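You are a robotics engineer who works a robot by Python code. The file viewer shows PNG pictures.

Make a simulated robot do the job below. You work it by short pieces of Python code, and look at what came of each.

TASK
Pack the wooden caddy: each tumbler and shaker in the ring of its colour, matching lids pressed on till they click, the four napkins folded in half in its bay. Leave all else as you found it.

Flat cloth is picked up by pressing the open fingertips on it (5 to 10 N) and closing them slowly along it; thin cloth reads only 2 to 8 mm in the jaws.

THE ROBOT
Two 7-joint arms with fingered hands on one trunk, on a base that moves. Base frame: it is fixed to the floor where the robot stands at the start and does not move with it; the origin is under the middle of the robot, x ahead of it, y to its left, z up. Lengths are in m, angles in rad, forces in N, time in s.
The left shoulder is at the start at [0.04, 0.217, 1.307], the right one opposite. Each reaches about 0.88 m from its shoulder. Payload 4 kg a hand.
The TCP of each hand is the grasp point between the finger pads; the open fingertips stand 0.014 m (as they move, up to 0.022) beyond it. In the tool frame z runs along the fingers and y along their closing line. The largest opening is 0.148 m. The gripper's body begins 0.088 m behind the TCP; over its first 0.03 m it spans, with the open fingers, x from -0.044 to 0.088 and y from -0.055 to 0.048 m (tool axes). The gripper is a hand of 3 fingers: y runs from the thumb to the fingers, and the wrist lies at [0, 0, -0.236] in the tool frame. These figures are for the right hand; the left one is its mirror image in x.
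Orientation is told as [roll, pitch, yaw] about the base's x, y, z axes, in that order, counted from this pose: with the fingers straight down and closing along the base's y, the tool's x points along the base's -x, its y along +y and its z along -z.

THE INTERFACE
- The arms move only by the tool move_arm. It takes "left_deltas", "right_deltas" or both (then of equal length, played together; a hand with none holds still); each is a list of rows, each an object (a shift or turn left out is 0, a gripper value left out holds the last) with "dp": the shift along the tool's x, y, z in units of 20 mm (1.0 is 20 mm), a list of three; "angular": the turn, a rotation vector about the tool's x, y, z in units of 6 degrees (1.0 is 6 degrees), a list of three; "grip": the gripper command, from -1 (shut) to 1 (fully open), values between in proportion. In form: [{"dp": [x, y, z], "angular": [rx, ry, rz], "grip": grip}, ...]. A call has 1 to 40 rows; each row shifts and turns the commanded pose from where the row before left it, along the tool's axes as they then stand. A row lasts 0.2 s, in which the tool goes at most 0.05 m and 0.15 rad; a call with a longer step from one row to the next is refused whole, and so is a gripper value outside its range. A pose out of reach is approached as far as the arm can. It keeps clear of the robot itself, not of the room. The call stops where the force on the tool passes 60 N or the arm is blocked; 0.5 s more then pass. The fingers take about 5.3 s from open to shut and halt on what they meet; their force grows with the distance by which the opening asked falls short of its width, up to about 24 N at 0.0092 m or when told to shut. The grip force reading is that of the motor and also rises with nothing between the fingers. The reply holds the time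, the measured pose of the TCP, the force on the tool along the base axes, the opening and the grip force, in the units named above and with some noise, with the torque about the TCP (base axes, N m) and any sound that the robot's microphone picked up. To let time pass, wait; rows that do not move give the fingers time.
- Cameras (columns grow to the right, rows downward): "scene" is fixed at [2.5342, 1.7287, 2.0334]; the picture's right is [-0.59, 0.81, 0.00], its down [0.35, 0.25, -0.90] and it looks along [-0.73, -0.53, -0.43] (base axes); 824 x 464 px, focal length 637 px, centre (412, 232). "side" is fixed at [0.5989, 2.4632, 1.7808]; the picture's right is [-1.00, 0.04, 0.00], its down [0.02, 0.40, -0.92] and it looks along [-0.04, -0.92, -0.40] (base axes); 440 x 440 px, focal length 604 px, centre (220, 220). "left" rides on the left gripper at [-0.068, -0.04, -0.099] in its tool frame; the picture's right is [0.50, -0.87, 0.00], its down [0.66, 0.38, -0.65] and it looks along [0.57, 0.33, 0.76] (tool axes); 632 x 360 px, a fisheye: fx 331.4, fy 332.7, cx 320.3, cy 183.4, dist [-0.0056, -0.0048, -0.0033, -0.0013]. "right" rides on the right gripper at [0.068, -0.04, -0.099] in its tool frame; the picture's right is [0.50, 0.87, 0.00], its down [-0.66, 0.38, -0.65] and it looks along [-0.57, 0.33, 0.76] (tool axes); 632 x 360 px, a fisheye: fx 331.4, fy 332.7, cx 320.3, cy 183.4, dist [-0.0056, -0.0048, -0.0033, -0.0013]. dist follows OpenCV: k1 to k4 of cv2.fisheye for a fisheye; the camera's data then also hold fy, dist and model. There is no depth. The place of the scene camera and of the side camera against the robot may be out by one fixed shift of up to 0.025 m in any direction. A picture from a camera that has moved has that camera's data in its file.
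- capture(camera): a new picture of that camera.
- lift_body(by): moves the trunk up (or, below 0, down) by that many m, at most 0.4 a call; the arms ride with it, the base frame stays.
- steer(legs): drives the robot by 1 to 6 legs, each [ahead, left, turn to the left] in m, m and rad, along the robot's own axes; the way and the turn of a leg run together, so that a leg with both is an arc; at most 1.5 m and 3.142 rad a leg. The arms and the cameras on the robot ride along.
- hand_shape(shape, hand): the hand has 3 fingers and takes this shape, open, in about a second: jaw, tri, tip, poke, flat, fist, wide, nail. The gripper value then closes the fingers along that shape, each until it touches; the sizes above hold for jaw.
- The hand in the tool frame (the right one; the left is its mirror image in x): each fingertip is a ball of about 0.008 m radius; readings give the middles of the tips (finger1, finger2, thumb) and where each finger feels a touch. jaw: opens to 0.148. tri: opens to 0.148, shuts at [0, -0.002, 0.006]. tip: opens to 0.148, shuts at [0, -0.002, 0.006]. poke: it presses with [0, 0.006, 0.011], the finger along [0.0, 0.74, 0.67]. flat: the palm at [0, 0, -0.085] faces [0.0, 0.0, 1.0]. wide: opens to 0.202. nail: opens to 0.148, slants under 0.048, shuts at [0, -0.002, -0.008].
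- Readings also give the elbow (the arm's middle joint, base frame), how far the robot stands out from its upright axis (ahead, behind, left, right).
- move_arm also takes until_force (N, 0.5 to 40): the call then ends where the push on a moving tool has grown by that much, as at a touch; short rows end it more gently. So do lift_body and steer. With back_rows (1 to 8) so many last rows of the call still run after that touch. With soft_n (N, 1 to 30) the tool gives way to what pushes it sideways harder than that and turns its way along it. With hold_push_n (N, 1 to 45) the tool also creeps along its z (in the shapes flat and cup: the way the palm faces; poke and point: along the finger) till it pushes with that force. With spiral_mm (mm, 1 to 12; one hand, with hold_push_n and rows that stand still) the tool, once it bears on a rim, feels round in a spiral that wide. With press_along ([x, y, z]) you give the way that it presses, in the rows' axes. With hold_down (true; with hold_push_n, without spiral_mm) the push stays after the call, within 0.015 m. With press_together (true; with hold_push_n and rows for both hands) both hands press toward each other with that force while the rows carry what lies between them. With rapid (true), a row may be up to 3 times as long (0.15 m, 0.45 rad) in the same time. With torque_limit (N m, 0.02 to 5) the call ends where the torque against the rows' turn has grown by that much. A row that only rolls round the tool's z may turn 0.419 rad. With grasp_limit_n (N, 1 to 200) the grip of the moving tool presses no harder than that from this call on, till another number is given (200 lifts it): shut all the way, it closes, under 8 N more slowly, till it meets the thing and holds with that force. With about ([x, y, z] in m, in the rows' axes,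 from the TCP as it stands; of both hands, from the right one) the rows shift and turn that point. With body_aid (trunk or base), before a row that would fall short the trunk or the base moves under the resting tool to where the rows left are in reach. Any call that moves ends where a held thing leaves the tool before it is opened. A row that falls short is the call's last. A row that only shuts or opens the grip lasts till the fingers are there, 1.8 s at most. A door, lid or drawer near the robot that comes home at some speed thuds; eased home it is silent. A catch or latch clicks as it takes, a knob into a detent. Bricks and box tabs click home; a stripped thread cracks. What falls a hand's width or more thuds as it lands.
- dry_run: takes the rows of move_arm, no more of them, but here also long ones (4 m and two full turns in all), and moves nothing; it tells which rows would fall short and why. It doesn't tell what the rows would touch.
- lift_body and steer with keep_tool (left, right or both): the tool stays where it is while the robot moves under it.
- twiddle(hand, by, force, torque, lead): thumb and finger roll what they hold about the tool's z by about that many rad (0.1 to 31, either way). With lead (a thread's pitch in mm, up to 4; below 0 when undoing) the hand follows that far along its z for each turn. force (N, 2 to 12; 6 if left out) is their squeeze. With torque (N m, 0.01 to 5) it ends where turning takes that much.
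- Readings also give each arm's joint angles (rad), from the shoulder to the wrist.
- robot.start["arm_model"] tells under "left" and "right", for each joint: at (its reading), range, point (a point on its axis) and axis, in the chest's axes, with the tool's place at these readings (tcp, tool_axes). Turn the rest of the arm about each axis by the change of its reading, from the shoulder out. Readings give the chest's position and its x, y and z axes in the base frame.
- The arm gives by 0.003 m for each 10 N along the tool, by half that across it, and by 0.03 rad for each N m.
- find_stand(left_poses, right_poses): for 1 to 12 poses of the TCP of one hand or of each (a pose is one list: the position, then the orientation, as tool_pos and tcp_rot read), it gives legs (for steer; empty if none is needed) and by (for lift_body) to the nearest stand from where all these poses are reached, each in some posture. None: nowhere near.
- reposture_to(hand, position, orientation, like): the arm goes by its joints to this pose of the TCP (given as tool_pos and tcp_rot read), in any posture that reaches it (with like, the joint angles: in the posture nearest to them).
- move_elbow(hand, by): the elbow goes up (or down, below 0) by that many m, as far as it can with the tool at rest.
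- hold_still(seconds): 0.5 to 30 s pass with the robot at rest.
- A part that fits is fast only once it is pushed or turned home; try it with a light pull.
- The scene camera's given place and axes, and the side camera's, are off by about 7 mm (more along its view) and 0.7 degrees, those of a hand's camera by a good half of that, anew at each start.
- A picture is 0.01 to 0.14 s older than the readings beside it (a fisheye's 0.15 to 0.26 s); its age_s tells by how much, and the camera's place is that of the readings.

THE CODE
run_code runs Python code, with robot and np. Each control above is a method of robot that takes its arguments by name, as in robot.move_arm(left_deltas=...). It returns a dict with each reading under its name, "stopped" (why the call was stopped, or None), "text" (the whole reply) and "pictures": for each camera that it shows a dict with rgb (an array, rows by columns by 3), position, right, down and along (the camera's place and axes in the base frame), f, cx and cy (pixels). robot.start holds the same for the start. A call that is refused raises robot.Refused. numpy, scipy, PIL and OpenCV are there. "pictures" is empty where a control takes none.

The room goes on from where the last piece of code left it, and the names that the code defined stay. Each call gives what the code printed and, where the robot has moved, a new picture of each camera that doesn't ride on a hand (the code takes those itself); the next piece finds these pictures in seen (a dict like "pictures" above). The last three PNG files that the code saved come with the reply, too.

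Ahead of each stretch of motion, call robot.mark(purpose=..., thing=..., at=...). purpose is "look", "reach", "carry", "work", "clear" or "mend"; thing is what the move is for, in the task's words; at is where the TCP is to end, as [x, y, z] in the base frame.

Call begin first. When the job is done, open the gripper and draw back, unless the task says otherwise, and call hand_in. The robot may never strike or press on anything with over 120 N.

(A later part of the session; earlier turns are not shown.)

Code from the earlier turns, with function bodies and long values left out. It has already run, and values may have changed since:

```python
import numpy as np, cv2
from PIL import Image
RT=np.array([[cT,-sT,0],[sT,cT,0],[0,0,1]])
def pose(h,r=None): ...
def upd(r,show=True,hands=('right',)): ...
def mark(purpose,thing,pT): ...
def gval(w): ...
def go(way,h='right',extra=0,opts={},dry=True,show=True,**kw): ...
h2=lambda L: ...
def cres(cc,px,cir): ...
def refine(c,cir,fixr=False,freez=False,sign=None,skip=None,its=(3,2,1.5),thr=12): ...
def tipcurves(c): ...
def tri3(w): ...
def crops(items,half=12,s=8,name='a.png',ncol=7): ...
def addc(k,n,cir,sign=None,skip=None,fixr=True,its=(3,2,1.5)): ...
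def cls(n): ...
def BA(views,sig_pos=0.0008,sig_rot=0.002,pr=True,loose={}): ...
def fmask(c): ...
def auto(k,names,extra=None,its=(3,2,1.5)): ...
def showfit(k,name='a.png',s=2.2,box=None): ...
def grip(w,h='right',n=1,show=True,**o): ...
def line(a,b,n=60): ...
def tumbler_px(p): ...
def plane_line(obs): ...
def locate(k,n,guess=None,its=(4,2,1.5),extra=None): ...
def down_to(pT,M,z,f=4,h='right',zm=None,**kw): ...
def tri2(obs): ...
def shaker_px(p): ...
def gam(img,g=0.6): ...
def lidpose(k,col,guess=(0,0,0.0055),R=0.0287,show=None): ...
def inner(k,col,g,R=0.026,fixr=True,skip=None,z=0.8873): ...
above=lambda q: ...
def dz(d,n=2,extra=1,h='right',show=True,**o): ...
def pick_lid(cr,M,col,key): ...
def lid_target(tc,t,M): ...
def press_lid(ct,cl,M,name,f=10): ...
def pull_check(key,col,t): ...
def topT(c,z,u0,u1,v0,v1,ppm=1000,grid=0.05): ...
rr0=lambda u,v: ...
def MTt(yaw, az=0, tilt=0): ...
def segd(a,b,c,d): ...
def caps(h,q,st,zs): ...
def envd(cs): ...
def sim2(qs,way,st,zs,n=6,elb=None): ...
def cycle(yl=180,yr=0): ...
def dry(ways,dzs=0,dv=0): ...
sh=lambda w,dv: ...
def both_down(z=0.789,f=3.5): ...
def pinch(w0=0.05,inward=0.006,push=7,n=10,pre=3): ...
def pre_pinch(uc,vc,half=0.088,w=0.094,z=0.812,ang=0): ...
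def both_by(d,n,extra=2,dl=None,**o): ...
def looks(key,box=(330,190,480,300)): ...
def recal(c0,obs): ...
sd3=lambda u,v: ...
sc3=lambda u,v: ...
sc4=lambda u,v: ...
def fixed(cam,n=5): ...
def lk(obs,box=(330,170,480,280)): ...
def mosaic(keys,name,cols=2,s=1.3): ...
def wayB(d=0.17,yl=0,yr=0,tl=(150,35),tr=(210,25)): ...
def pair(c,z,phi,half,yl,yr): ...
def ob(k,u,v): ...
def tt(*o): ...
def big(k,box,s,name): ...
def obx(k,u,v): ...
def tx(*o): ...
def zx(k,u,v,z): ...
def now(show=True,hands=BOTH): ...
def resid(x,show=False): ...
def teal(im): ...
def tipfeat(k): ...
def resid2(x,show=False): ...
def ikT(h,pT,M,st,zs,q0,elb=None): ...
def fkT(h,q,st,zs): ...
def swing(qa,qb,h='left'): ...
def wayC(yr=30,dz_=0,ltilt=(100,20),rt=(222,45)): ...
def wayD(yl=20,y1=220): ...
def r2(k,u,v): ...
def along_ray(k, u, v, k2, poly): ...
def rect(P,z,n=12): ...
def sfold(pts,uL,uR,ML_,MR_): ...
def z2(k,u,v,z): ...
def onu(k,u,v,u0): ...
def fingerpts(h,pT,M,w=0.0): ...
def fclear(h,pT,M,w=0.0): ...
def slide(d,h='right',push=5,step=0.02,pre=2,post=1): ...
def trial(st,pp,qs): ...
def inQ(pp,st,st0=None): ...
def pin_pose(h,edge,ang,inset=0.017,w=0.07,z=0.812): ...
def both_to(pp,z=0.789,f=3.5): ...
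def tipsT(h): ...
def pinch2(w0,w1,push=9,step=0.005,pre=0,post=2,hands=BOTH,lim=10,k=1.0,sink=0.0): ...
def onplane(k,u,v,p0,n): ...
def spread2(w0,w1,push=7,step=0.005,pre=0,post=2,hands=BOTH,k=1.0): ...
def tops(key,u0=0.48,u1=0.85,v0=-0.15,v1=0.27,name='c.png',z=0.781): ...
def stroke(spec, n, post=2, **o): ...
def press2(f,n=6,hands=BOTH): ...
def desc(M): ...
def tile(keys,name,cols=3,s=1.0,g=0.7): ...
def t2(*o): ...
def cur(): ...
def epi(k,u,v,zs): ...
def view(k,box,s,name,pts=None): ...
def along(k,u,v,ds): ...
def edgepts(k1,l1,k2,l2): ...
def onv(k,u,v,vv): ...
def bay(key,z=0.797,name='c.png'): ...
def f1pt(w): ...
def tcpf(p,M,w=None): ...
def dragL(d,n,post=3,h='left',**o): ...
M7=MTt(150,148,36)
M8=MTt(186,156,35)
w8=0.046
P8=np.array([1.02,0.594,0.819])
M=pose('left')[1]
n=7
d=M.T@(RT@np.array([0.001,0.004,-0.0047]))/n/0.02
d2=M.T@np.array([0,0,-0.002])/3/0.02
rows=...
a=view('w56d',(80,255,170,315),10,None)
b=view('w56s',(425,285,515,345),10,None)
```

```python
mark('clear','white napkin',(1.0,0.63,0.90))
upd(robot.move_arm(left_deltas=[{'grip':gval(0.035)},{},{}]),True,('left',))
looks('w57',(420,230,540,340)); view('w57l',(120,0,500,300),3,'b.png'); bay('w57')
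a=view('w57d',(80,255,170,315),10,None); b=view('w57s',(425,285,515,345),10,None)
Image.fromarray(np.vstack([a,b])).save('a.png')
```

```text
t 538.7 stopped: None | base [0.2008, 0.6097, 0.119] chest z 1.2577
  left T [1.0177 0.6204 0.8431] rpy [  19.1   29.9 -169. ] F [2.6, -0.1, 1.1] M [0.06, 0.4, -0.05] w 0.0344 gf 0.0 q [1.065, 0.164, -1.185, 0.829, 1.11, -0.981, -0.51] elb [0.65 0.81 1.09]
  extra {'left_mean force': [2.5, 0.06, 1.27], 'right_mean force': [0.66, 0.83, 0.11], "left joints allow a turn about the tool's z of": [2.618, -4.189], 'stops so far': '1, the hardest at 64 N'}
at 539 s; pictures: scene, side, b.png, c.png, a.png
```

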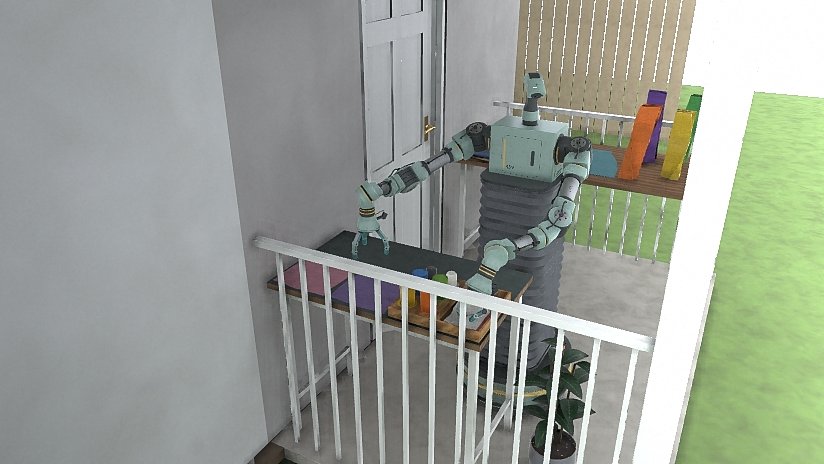

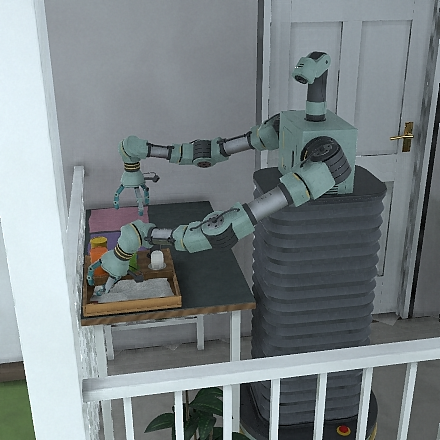

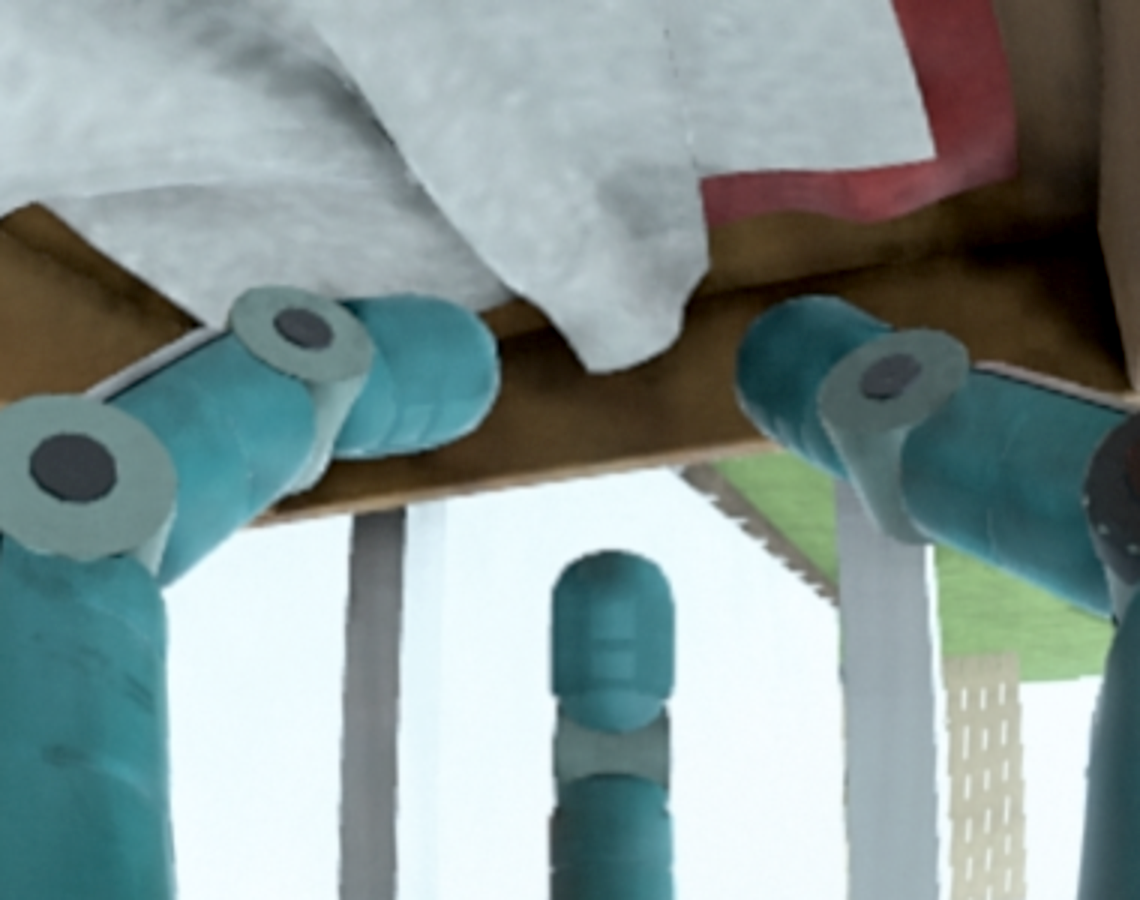

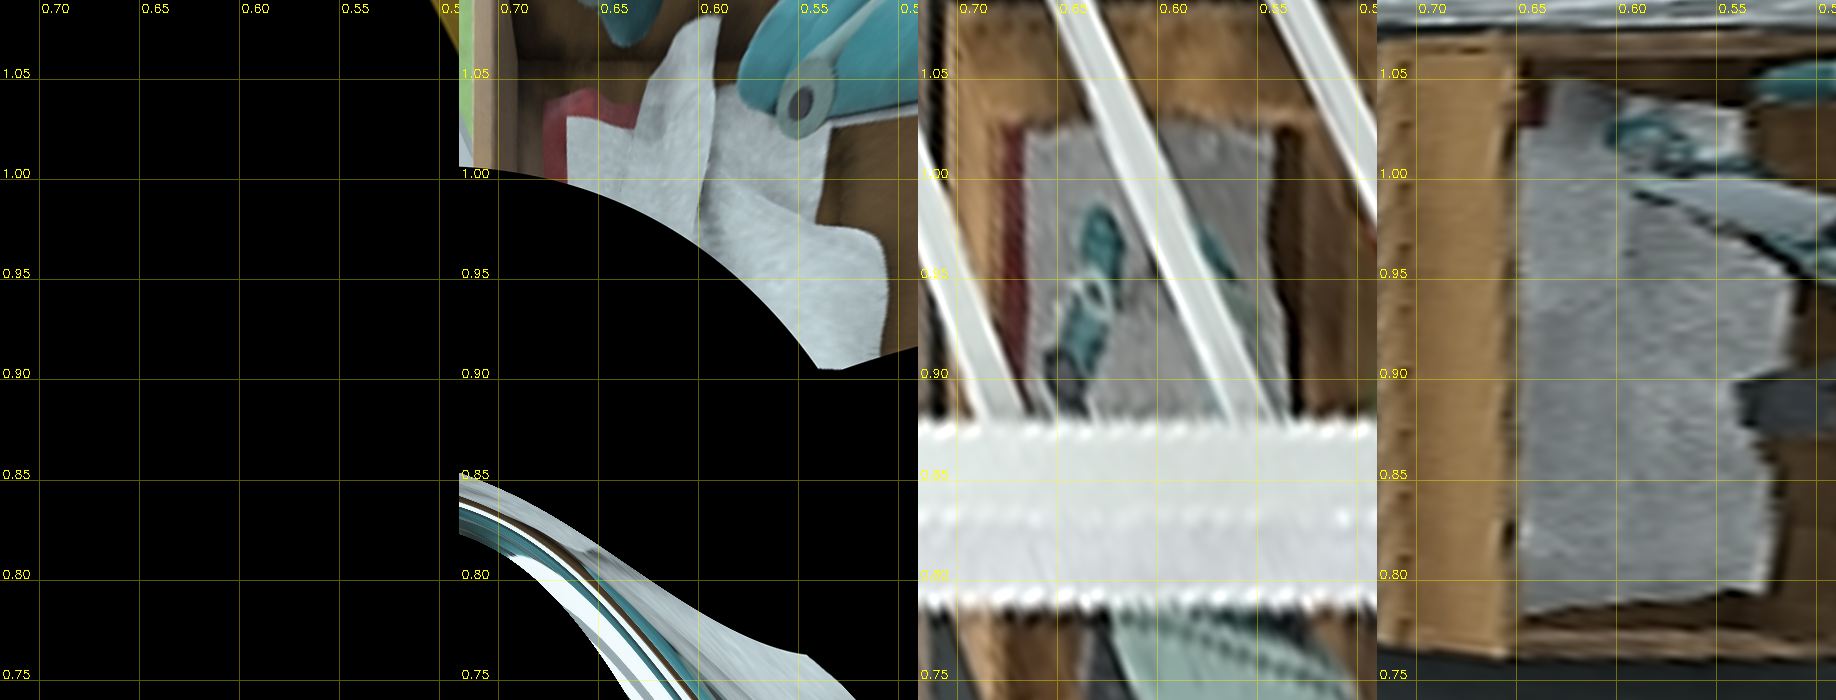

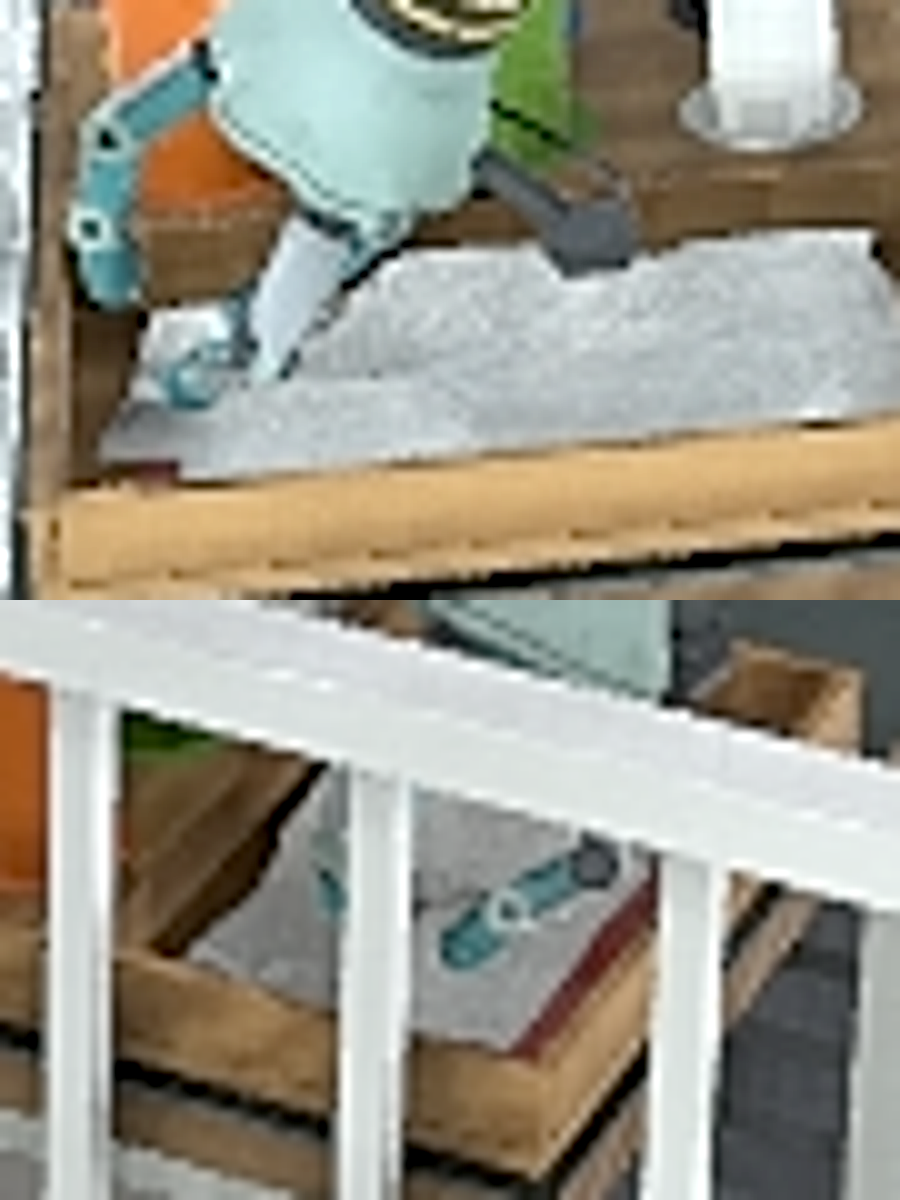

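```python
mark('clear','white napkin',(0.93,0.64,0.96))
go([((1.01,0.625,0.885),M8),((0.95,0.635,0.96),MTt(170,130,22))],h='left',vmax=0.12,extra=3)
looks('w58',(420,230,540,340)); bay('w58',z=0.80)
a=view('w58d',(80,260,190,320),9,None); b=view('w58s',(425,285,535,345),9,None)
Image.fromarray(np.vstack([a,b])).save('a.png')
```

```text
rows 11
t 541.0 stopped: None | base [0.2008, 0.6097, 0.119] chest z 1.258
  left T [0.9493 0.6354 0.9602] rpy [  14.6   16.7 -187.5] F [1.8, -0.1, 0.1] M [0.04, 0.25, -0.06] w 0.0348 gf 0.0 q [1.246, 0.337, -1.18, 1.173, 1.676, -1.564, -0.513] elb [0.67 0.88 1.16]
  extra {'left_mean force': [1.45, -0.25, 0.19], 'right_mean force': [0.68, 0.8, 0.1], "left joints allow a turn about the tool's z of": [2.443, -3.491], 'stops so far': '1, the hardest at 64 N'}
at 541 s; pictures: scene, side, b.png, c.png, a.png
```

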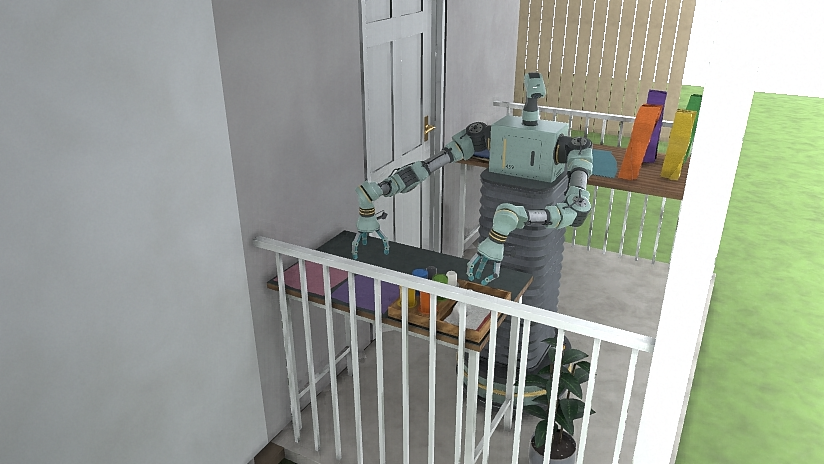

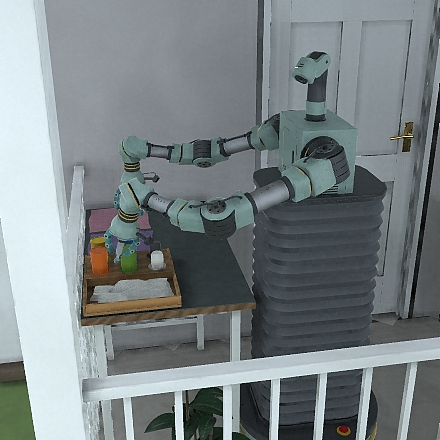

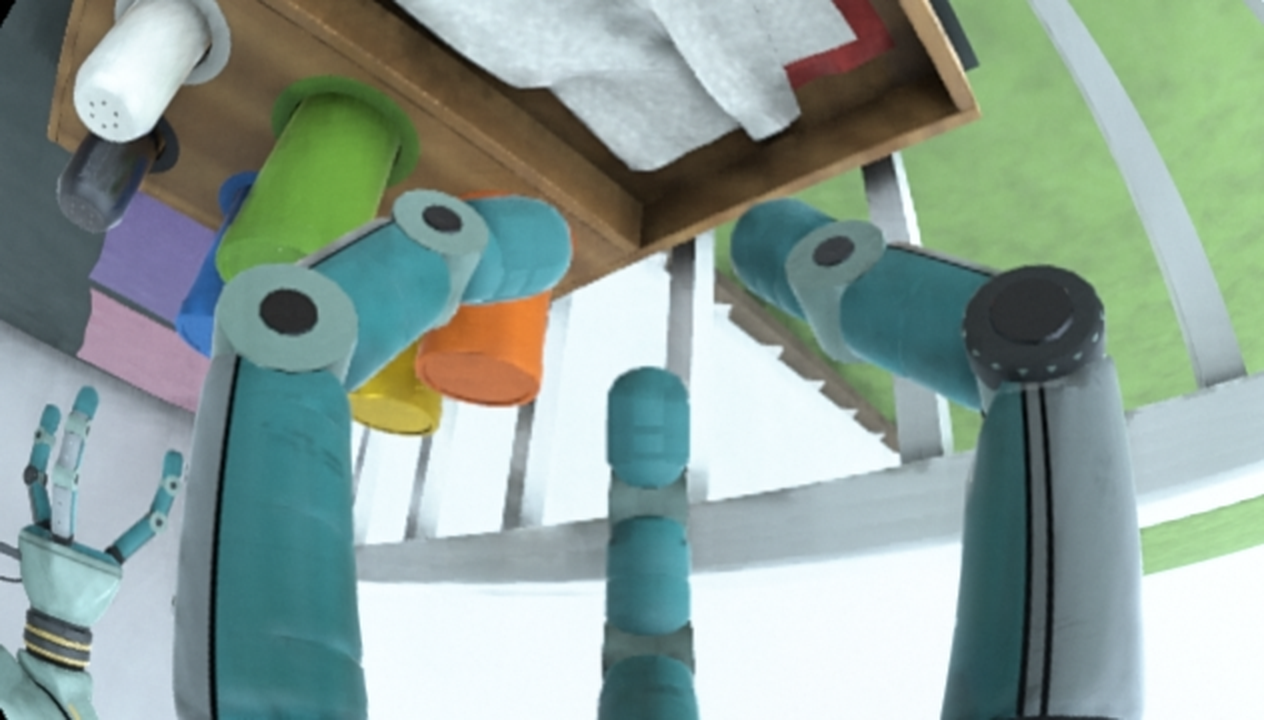

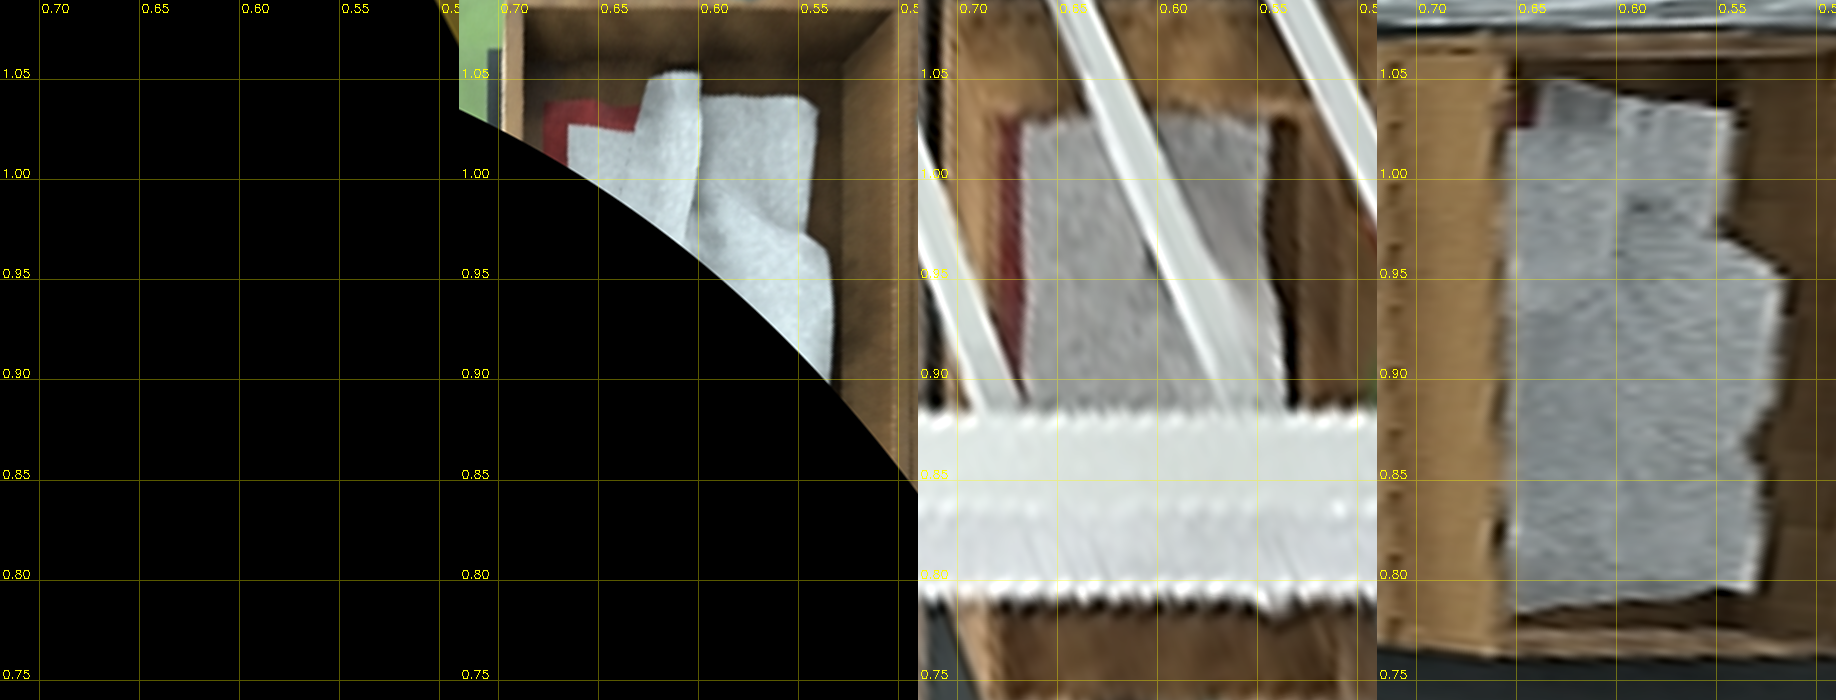

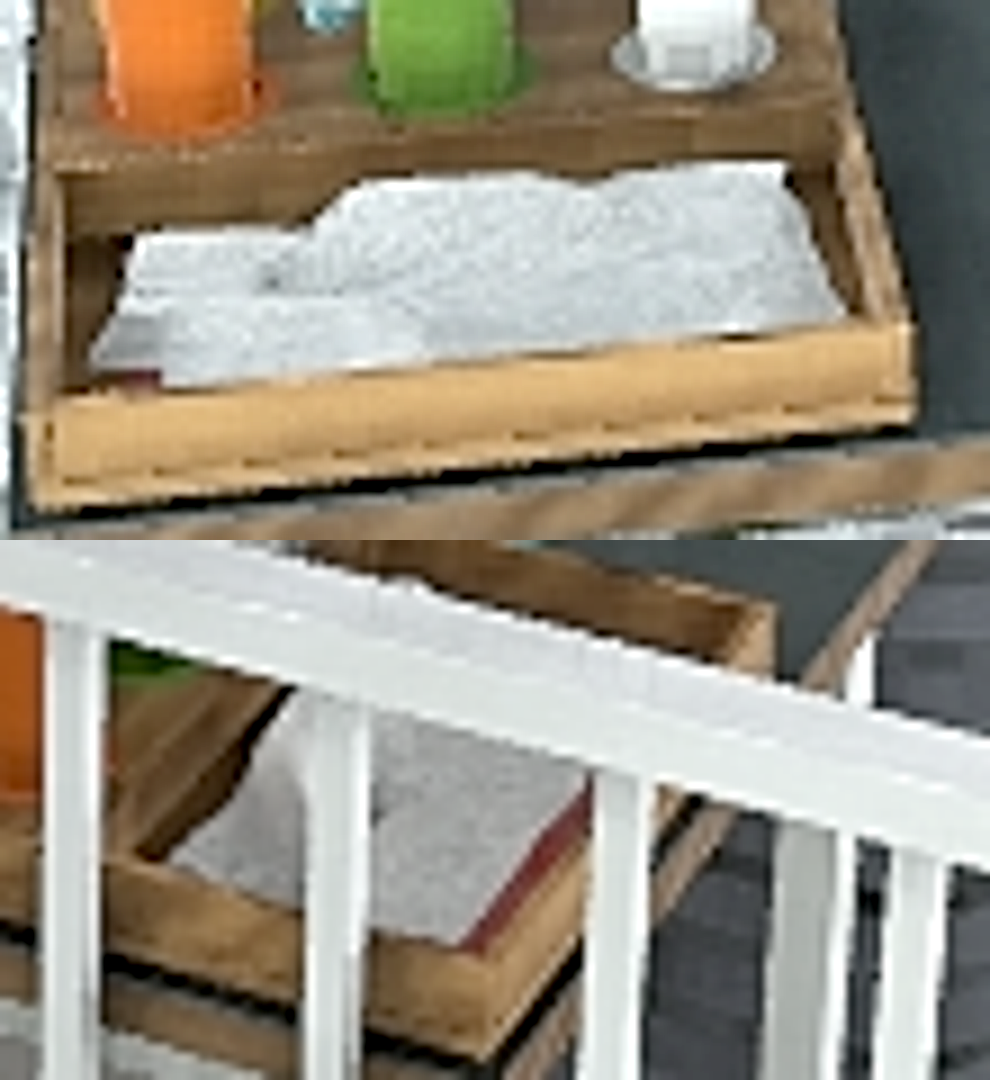

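```python
P8=np.array([1.02,0.612,0.8192])
print(fclear('left',P8,M8,w8),fclear('left',(1.016,0.646,0.836),M8,0.0),fclear('left',(1.016,0.646,0.836),M8,0.028))
mark('mend','white napkin',P8)
go([((1.005,0.618,0.875),M8,w8),(P8+[0,0,0.018],M8),(P8,M8)],h='left',vmax=0.12,vlim=[None,0.07,0.04],extra=3); print(tipsT('left'))
looks('w59',(420,230,540,340)); view('w59l',(120,0,500,300),3,'b.png'); bay('w59')
```

```text
[(0.0059, 'floor'), (0.0098, 'outer')] [(0.0114, 'outer'), (0.0293, 'floor')] [(0.0029, 'outer'), (0.0218, 'rail')]
rows 14
t 544.0 stopped: None | base [0.2008, 0.6097, 0.119] chest z 1.258
  left T [1.0207 0.6112 0.8187] rpy [  19.4   29.7 -169. ] F [2.7, 0.4, 1.8] M [0.01, 0.51, -0.09] w 0.0452 gf 0.1 q [1.052, 0.091, -1.178, 0.668, 1.117, -0.881, -0.628] elb [0.65 0.79 1.09]
  extra {'left_mean force': [2.46, 0.39, 1.59], 'right_mean force': [0.67, 0.79, 0.09], "left joints allow a turn about the tool's z of": [2.443, -4.189], 'stops so far': '1, the hardest at 64 N'}
[[1.0016 0.5897 0.805 ]
 [1.0464 0.5998 0.8313]
 [1.0233 0.6395 0.8053]]
at 544 s; pictures: scene, side, a.png, b.png, c.png
```

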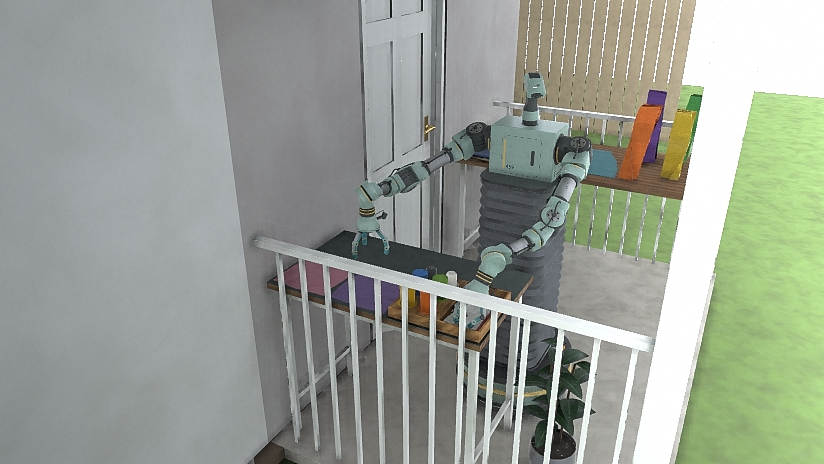

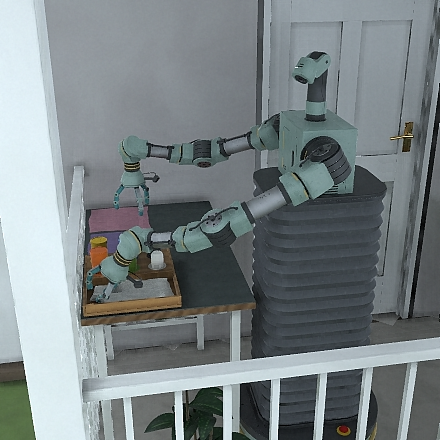

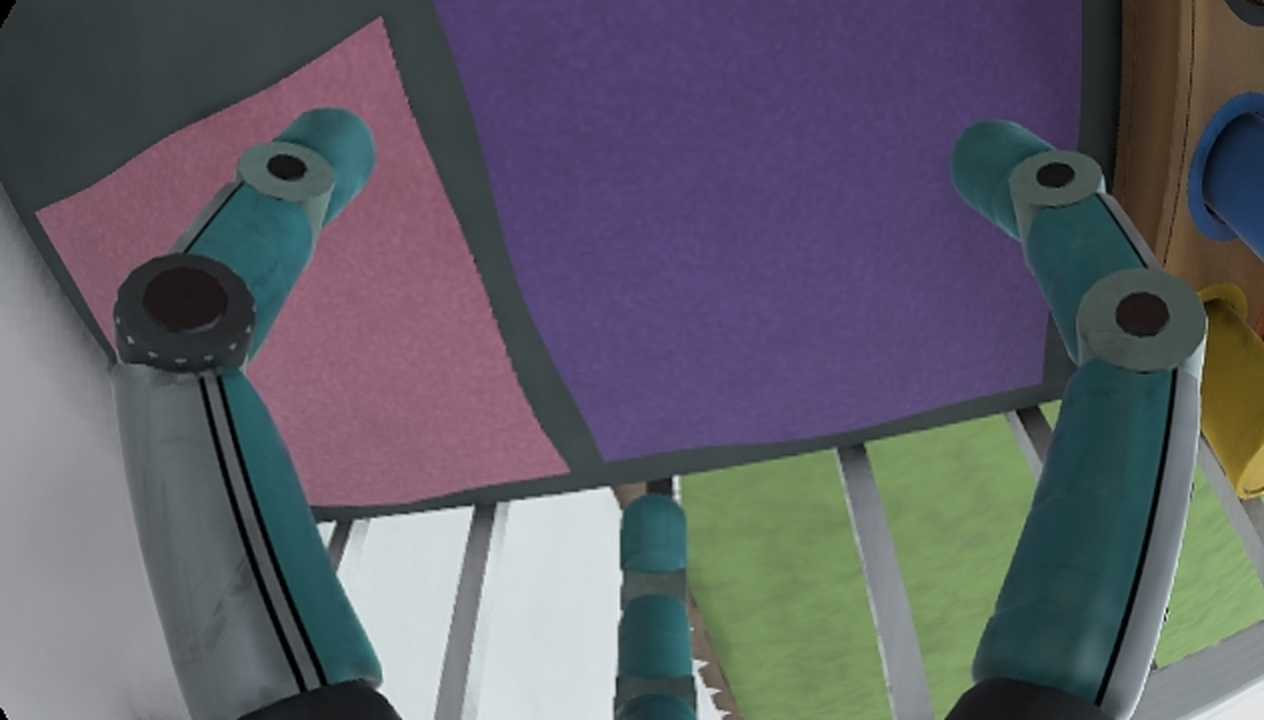

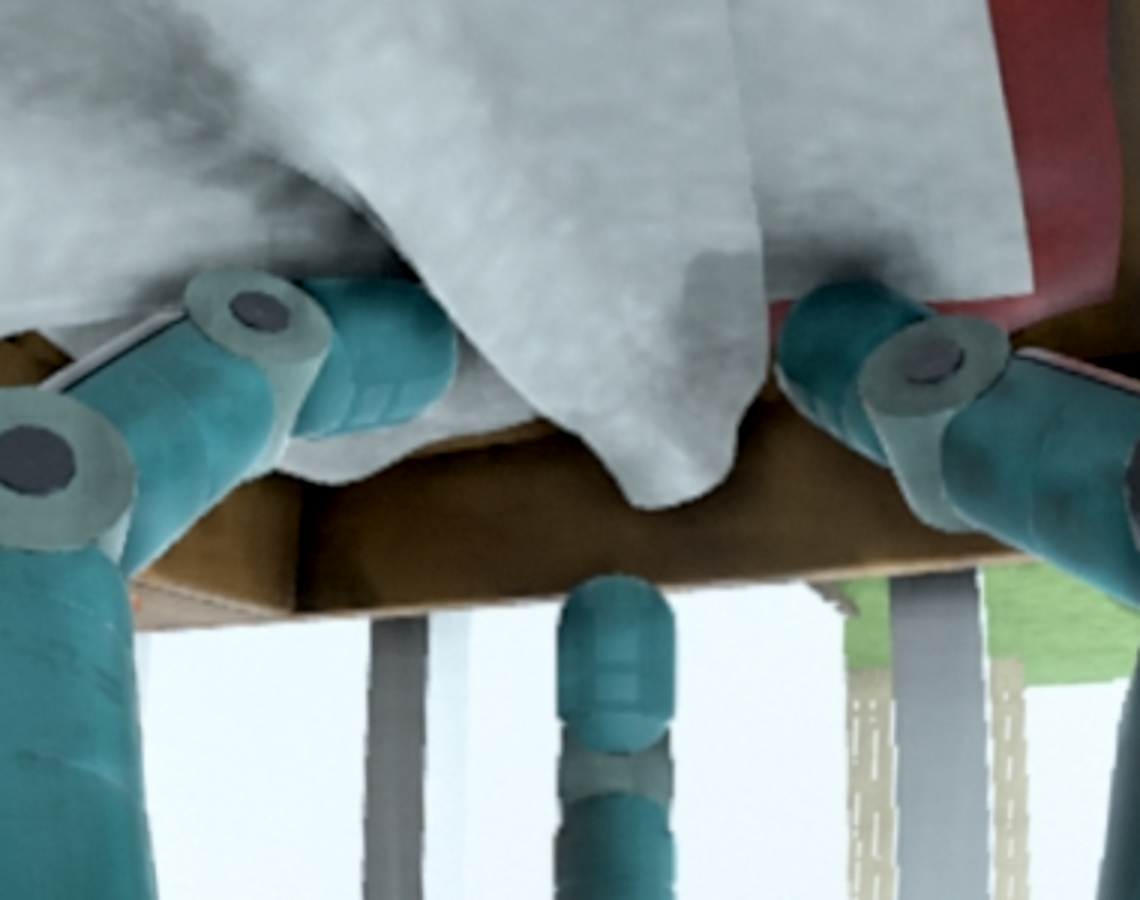

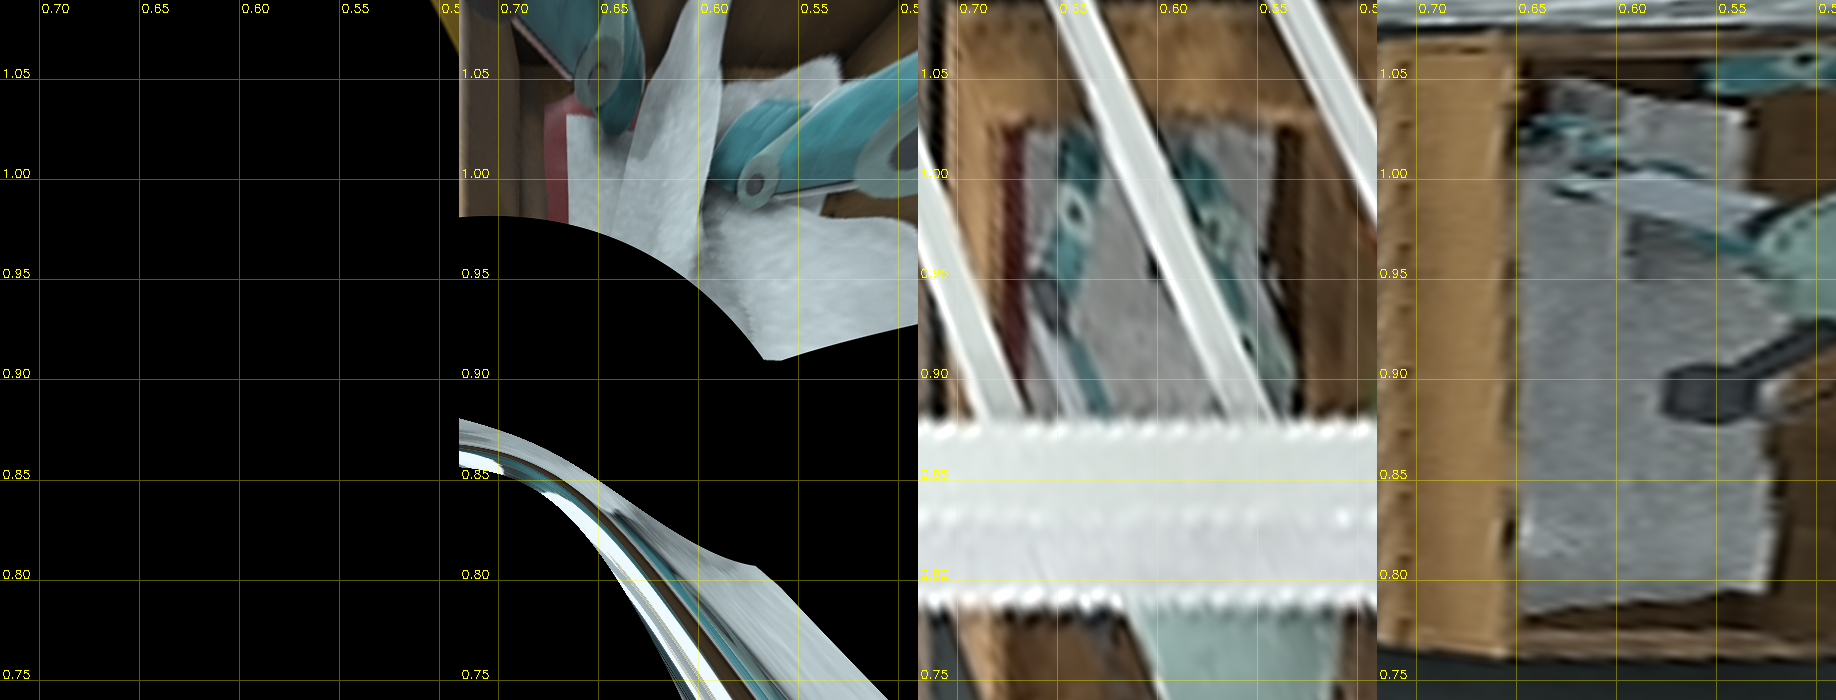

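```python
M=pose('left')[1]; n=7; d=M.T@(RT@np.array([0.001,0.001,-0.0042]))/n/0.02; d2=M.T@np.array([0,0,-0.002])/3/0.02
rows=[{'dp':[float(x) for x in d],'grip':gval(w8+(0.014-w8)*(i+1)/n)} for i in range(n)]+[{'dp':[float(x) for x in d2],'grip':-1}]*3+[{'grip':-1},{},{}]
upd(robot.move_arm(left_deltas=rows,grasp_limit_n=6),True,('left',)); print(tipsT('left'))
mark('mend','white napkin',(1.015,0.645,0.84))
go([((1.019,0.622,0.833),M8),((1.015,0.645,0.841),M8)],h='left',vmax=0.04,extra=3); print(tipsT('left'))
looks('w60',(420,230,540,340)); view('w60l',(120,0,500,300),3,'b.png'); 
a=view('w60d',(80,255,170,315),10,None); b=view('w60s',(425,285,515,345),10,None)
Image.fromarray(np.vstack([a,b])).save('c.png')
```

```text
t 549.7 stopped: None | base [0.2008, 0.6097, 0.119] chest z 1.2581
  left T [1.0216 0.6119 0.8137] rpy [  19.5   29.7 -168.9] F [2.4, 0.1, 3.6] M [-0.01, 0.41, -0.07] w 0.0 gf 6.1 q [1.051, 0.079, -1.175, 0.63, 1.122, -0.857, -0.66] elb [0.65 0.78 1.09]
  extra {'left_mean force': [2.46, 0.07, 3.58], 'right_mean force': [0.72, 0.77, 0.06], "left joints allow a turn about the tool's z of": [2.443, -4.363], 'stops so far': '1, the hardest at 64 N'}
[[1.0196 0.6044 0.8051]
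 [1.0287 0.6088 0.8119]
 [1.0252 0.6152 0.8046]]
rows 10
t 551.8 stopped: None | base [0.2008, 0.6097, 0.119] chest z 1.258
  left T [1.0148 0.6457 0.8404] rpy [  19.2   30.1 -169. ] F [2.4, -0.3, 1.9] M [0.1, 0.45, -0.03] w 0.0 gf 6.0 q [1.042, 0.227, -1.166, 0.888, 1.115, -0.984, -0.529] elb [0.65 0.84 1.08]
  extra {'left_mean force': [2.34, -0.31, 1.54], 'right_mean force': [0.71, 0.76, 0.07], "left joints allow a turn about the tool's z of": [2.618, -4.189], 'stops so far': '1, the hardest at 64 N'}
[[1.0128 0.6381 0.8317]
 [1.0216 0.6412 0.8385]
 [1.0184 0.649  0.8313]]
at 553 s; pictures: scene, side, a.png, b.png, c.png
```

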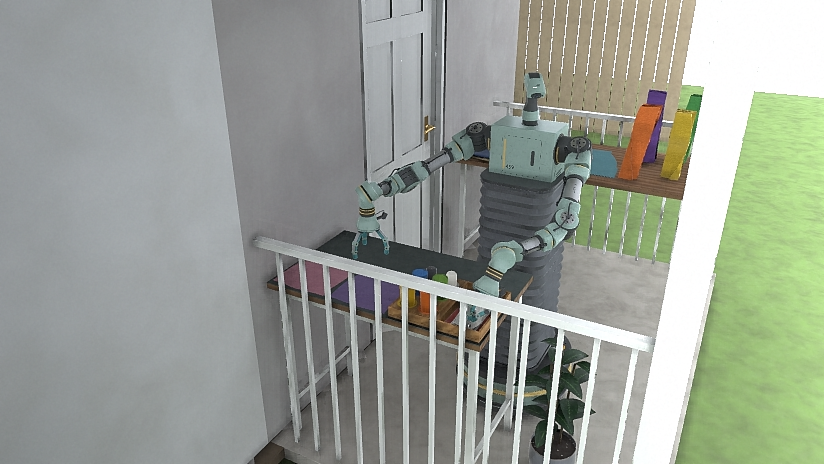

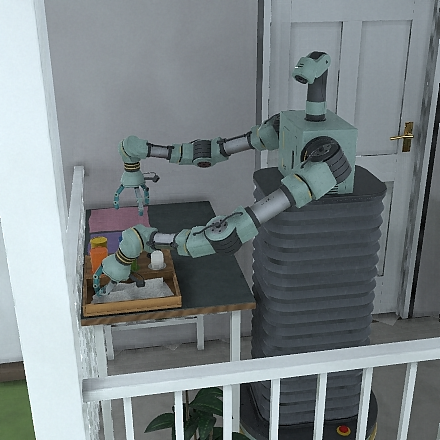

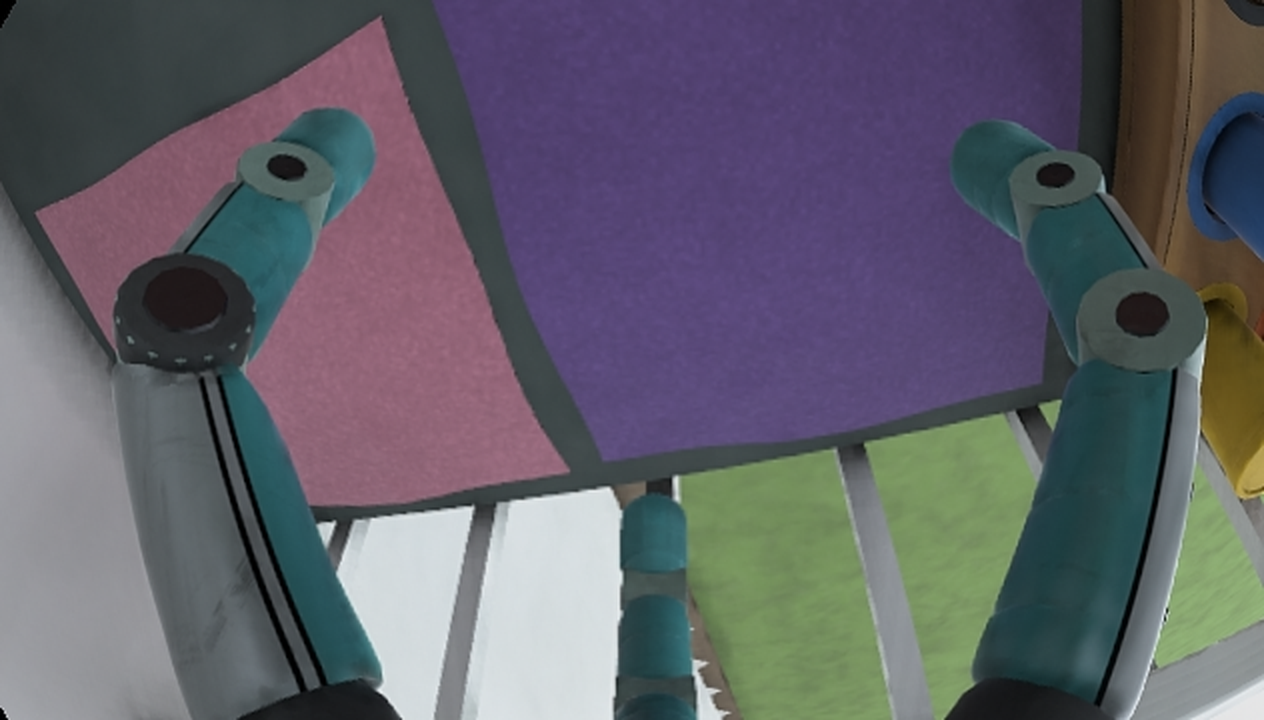

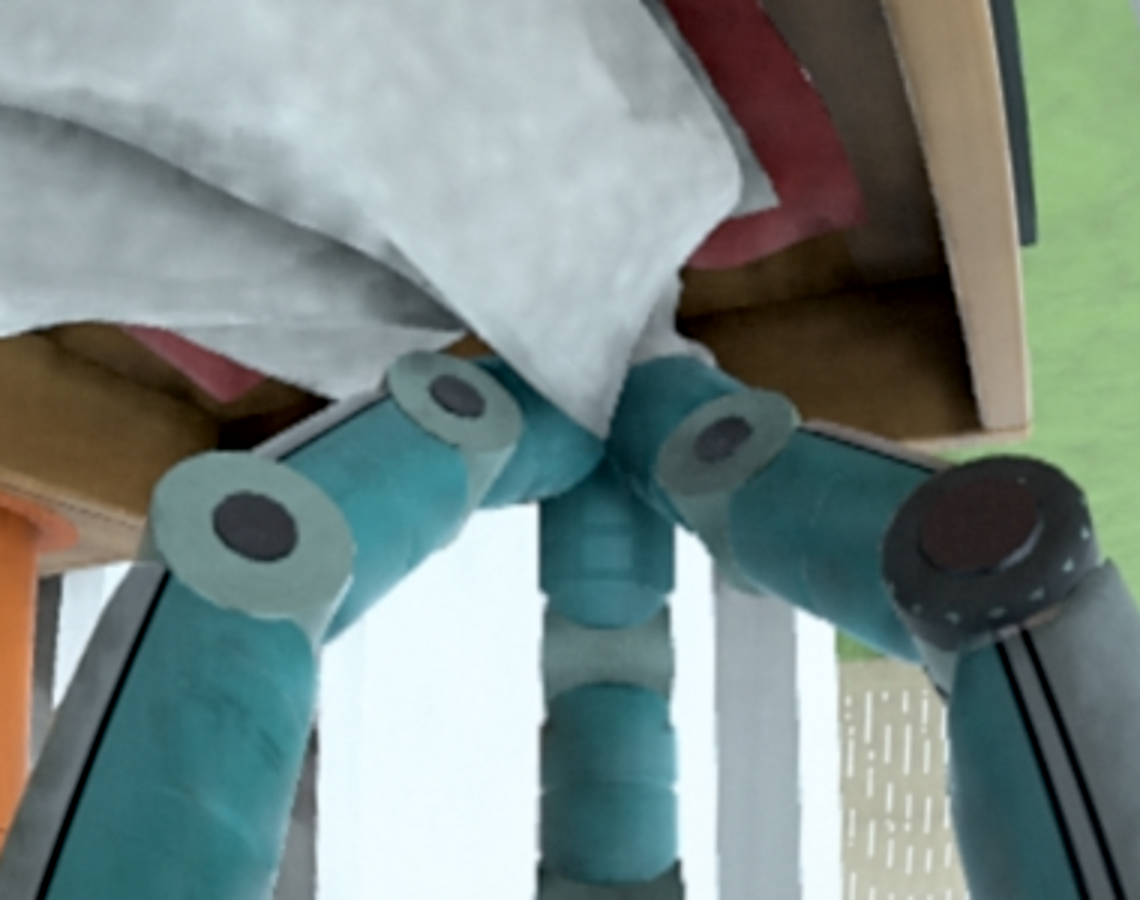

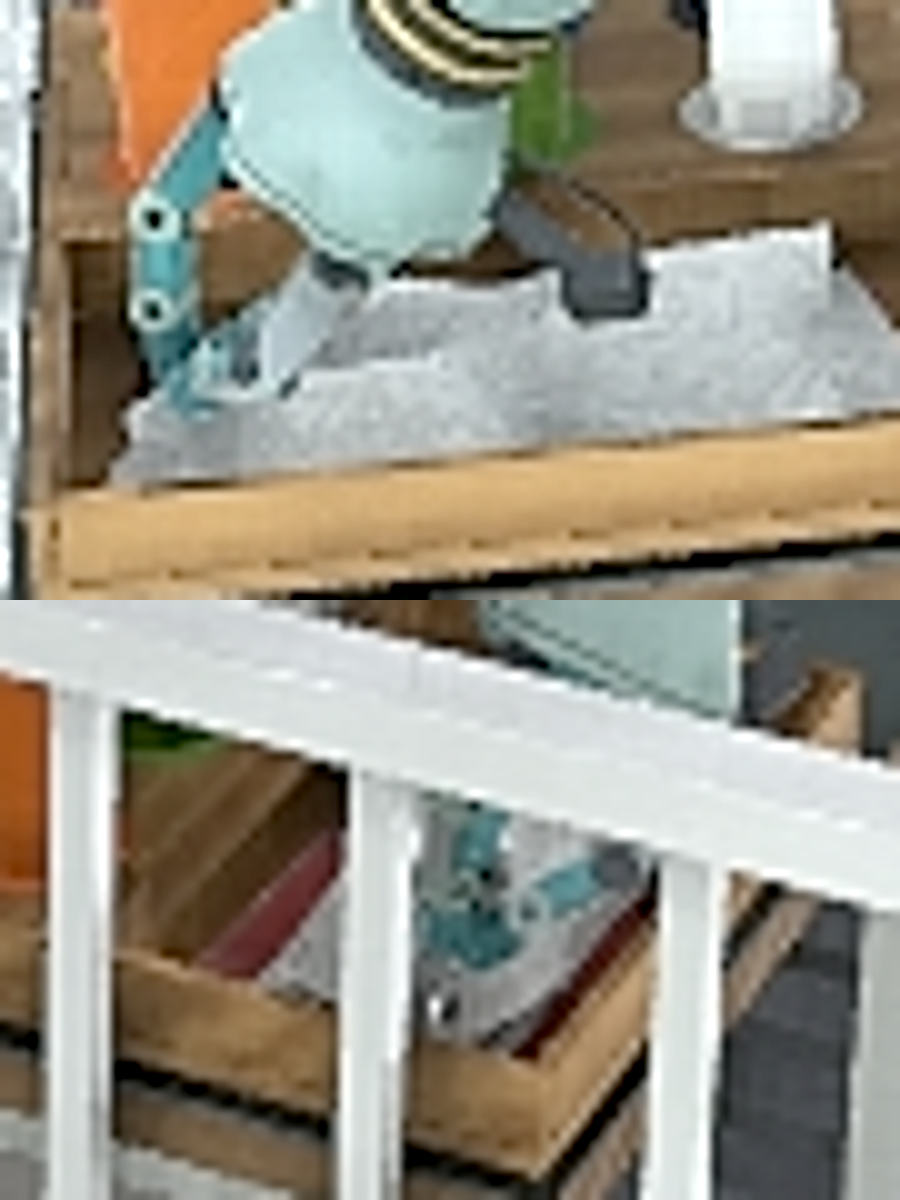

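```python
mark('clear','white napkin',(0.95,0.64,0.95))
upd(robot.move_arm(left_deltas=[{'grip':gval(0.028)},{}]),False,('left',))
go([((1.01,0.645,0.885),M8),((0.96,0.625,0.95),MTt(125,130,22))],h='left',vmax=0.12,extra=3)
looks('w61',(420,230,540,340)); bay('w61',z=0.80)
a=view('w61d',(80,260,190,320),9,None); b=view('w61s',(425,285,535,345),9,None)
Image.fromarray(np.vstack([a,b])).save('a.png')
```

```text
rows 16
t 557.5 stopped: None | base [0.2008, 0.6097, 0.119] chest z 1.2579
  left T [0.9594 0.6244 0.9509] rpy [ -1.8  21.9 124.7] F [1.7, 0.1, 0.2] M [0.0, 0.24, -0.07] w 0.0288 gf 0.0 q [1.26, 0.288, -1.21, 1.073, 1.679, -1.515, -1.361] elb [0.68 0.86 1.16]
  extra {'left_mean force': [1.64, 0.0, 0.38], 'right_mean force': [0.78, 0.72, 0.07], "left joints allow a turn about the tool's z of": [1.571, -4.363], 'stops so far': '1, the hardest at 64 N'}
at 558 s; pictures: scene, side, b.png, c.png, a.png
```

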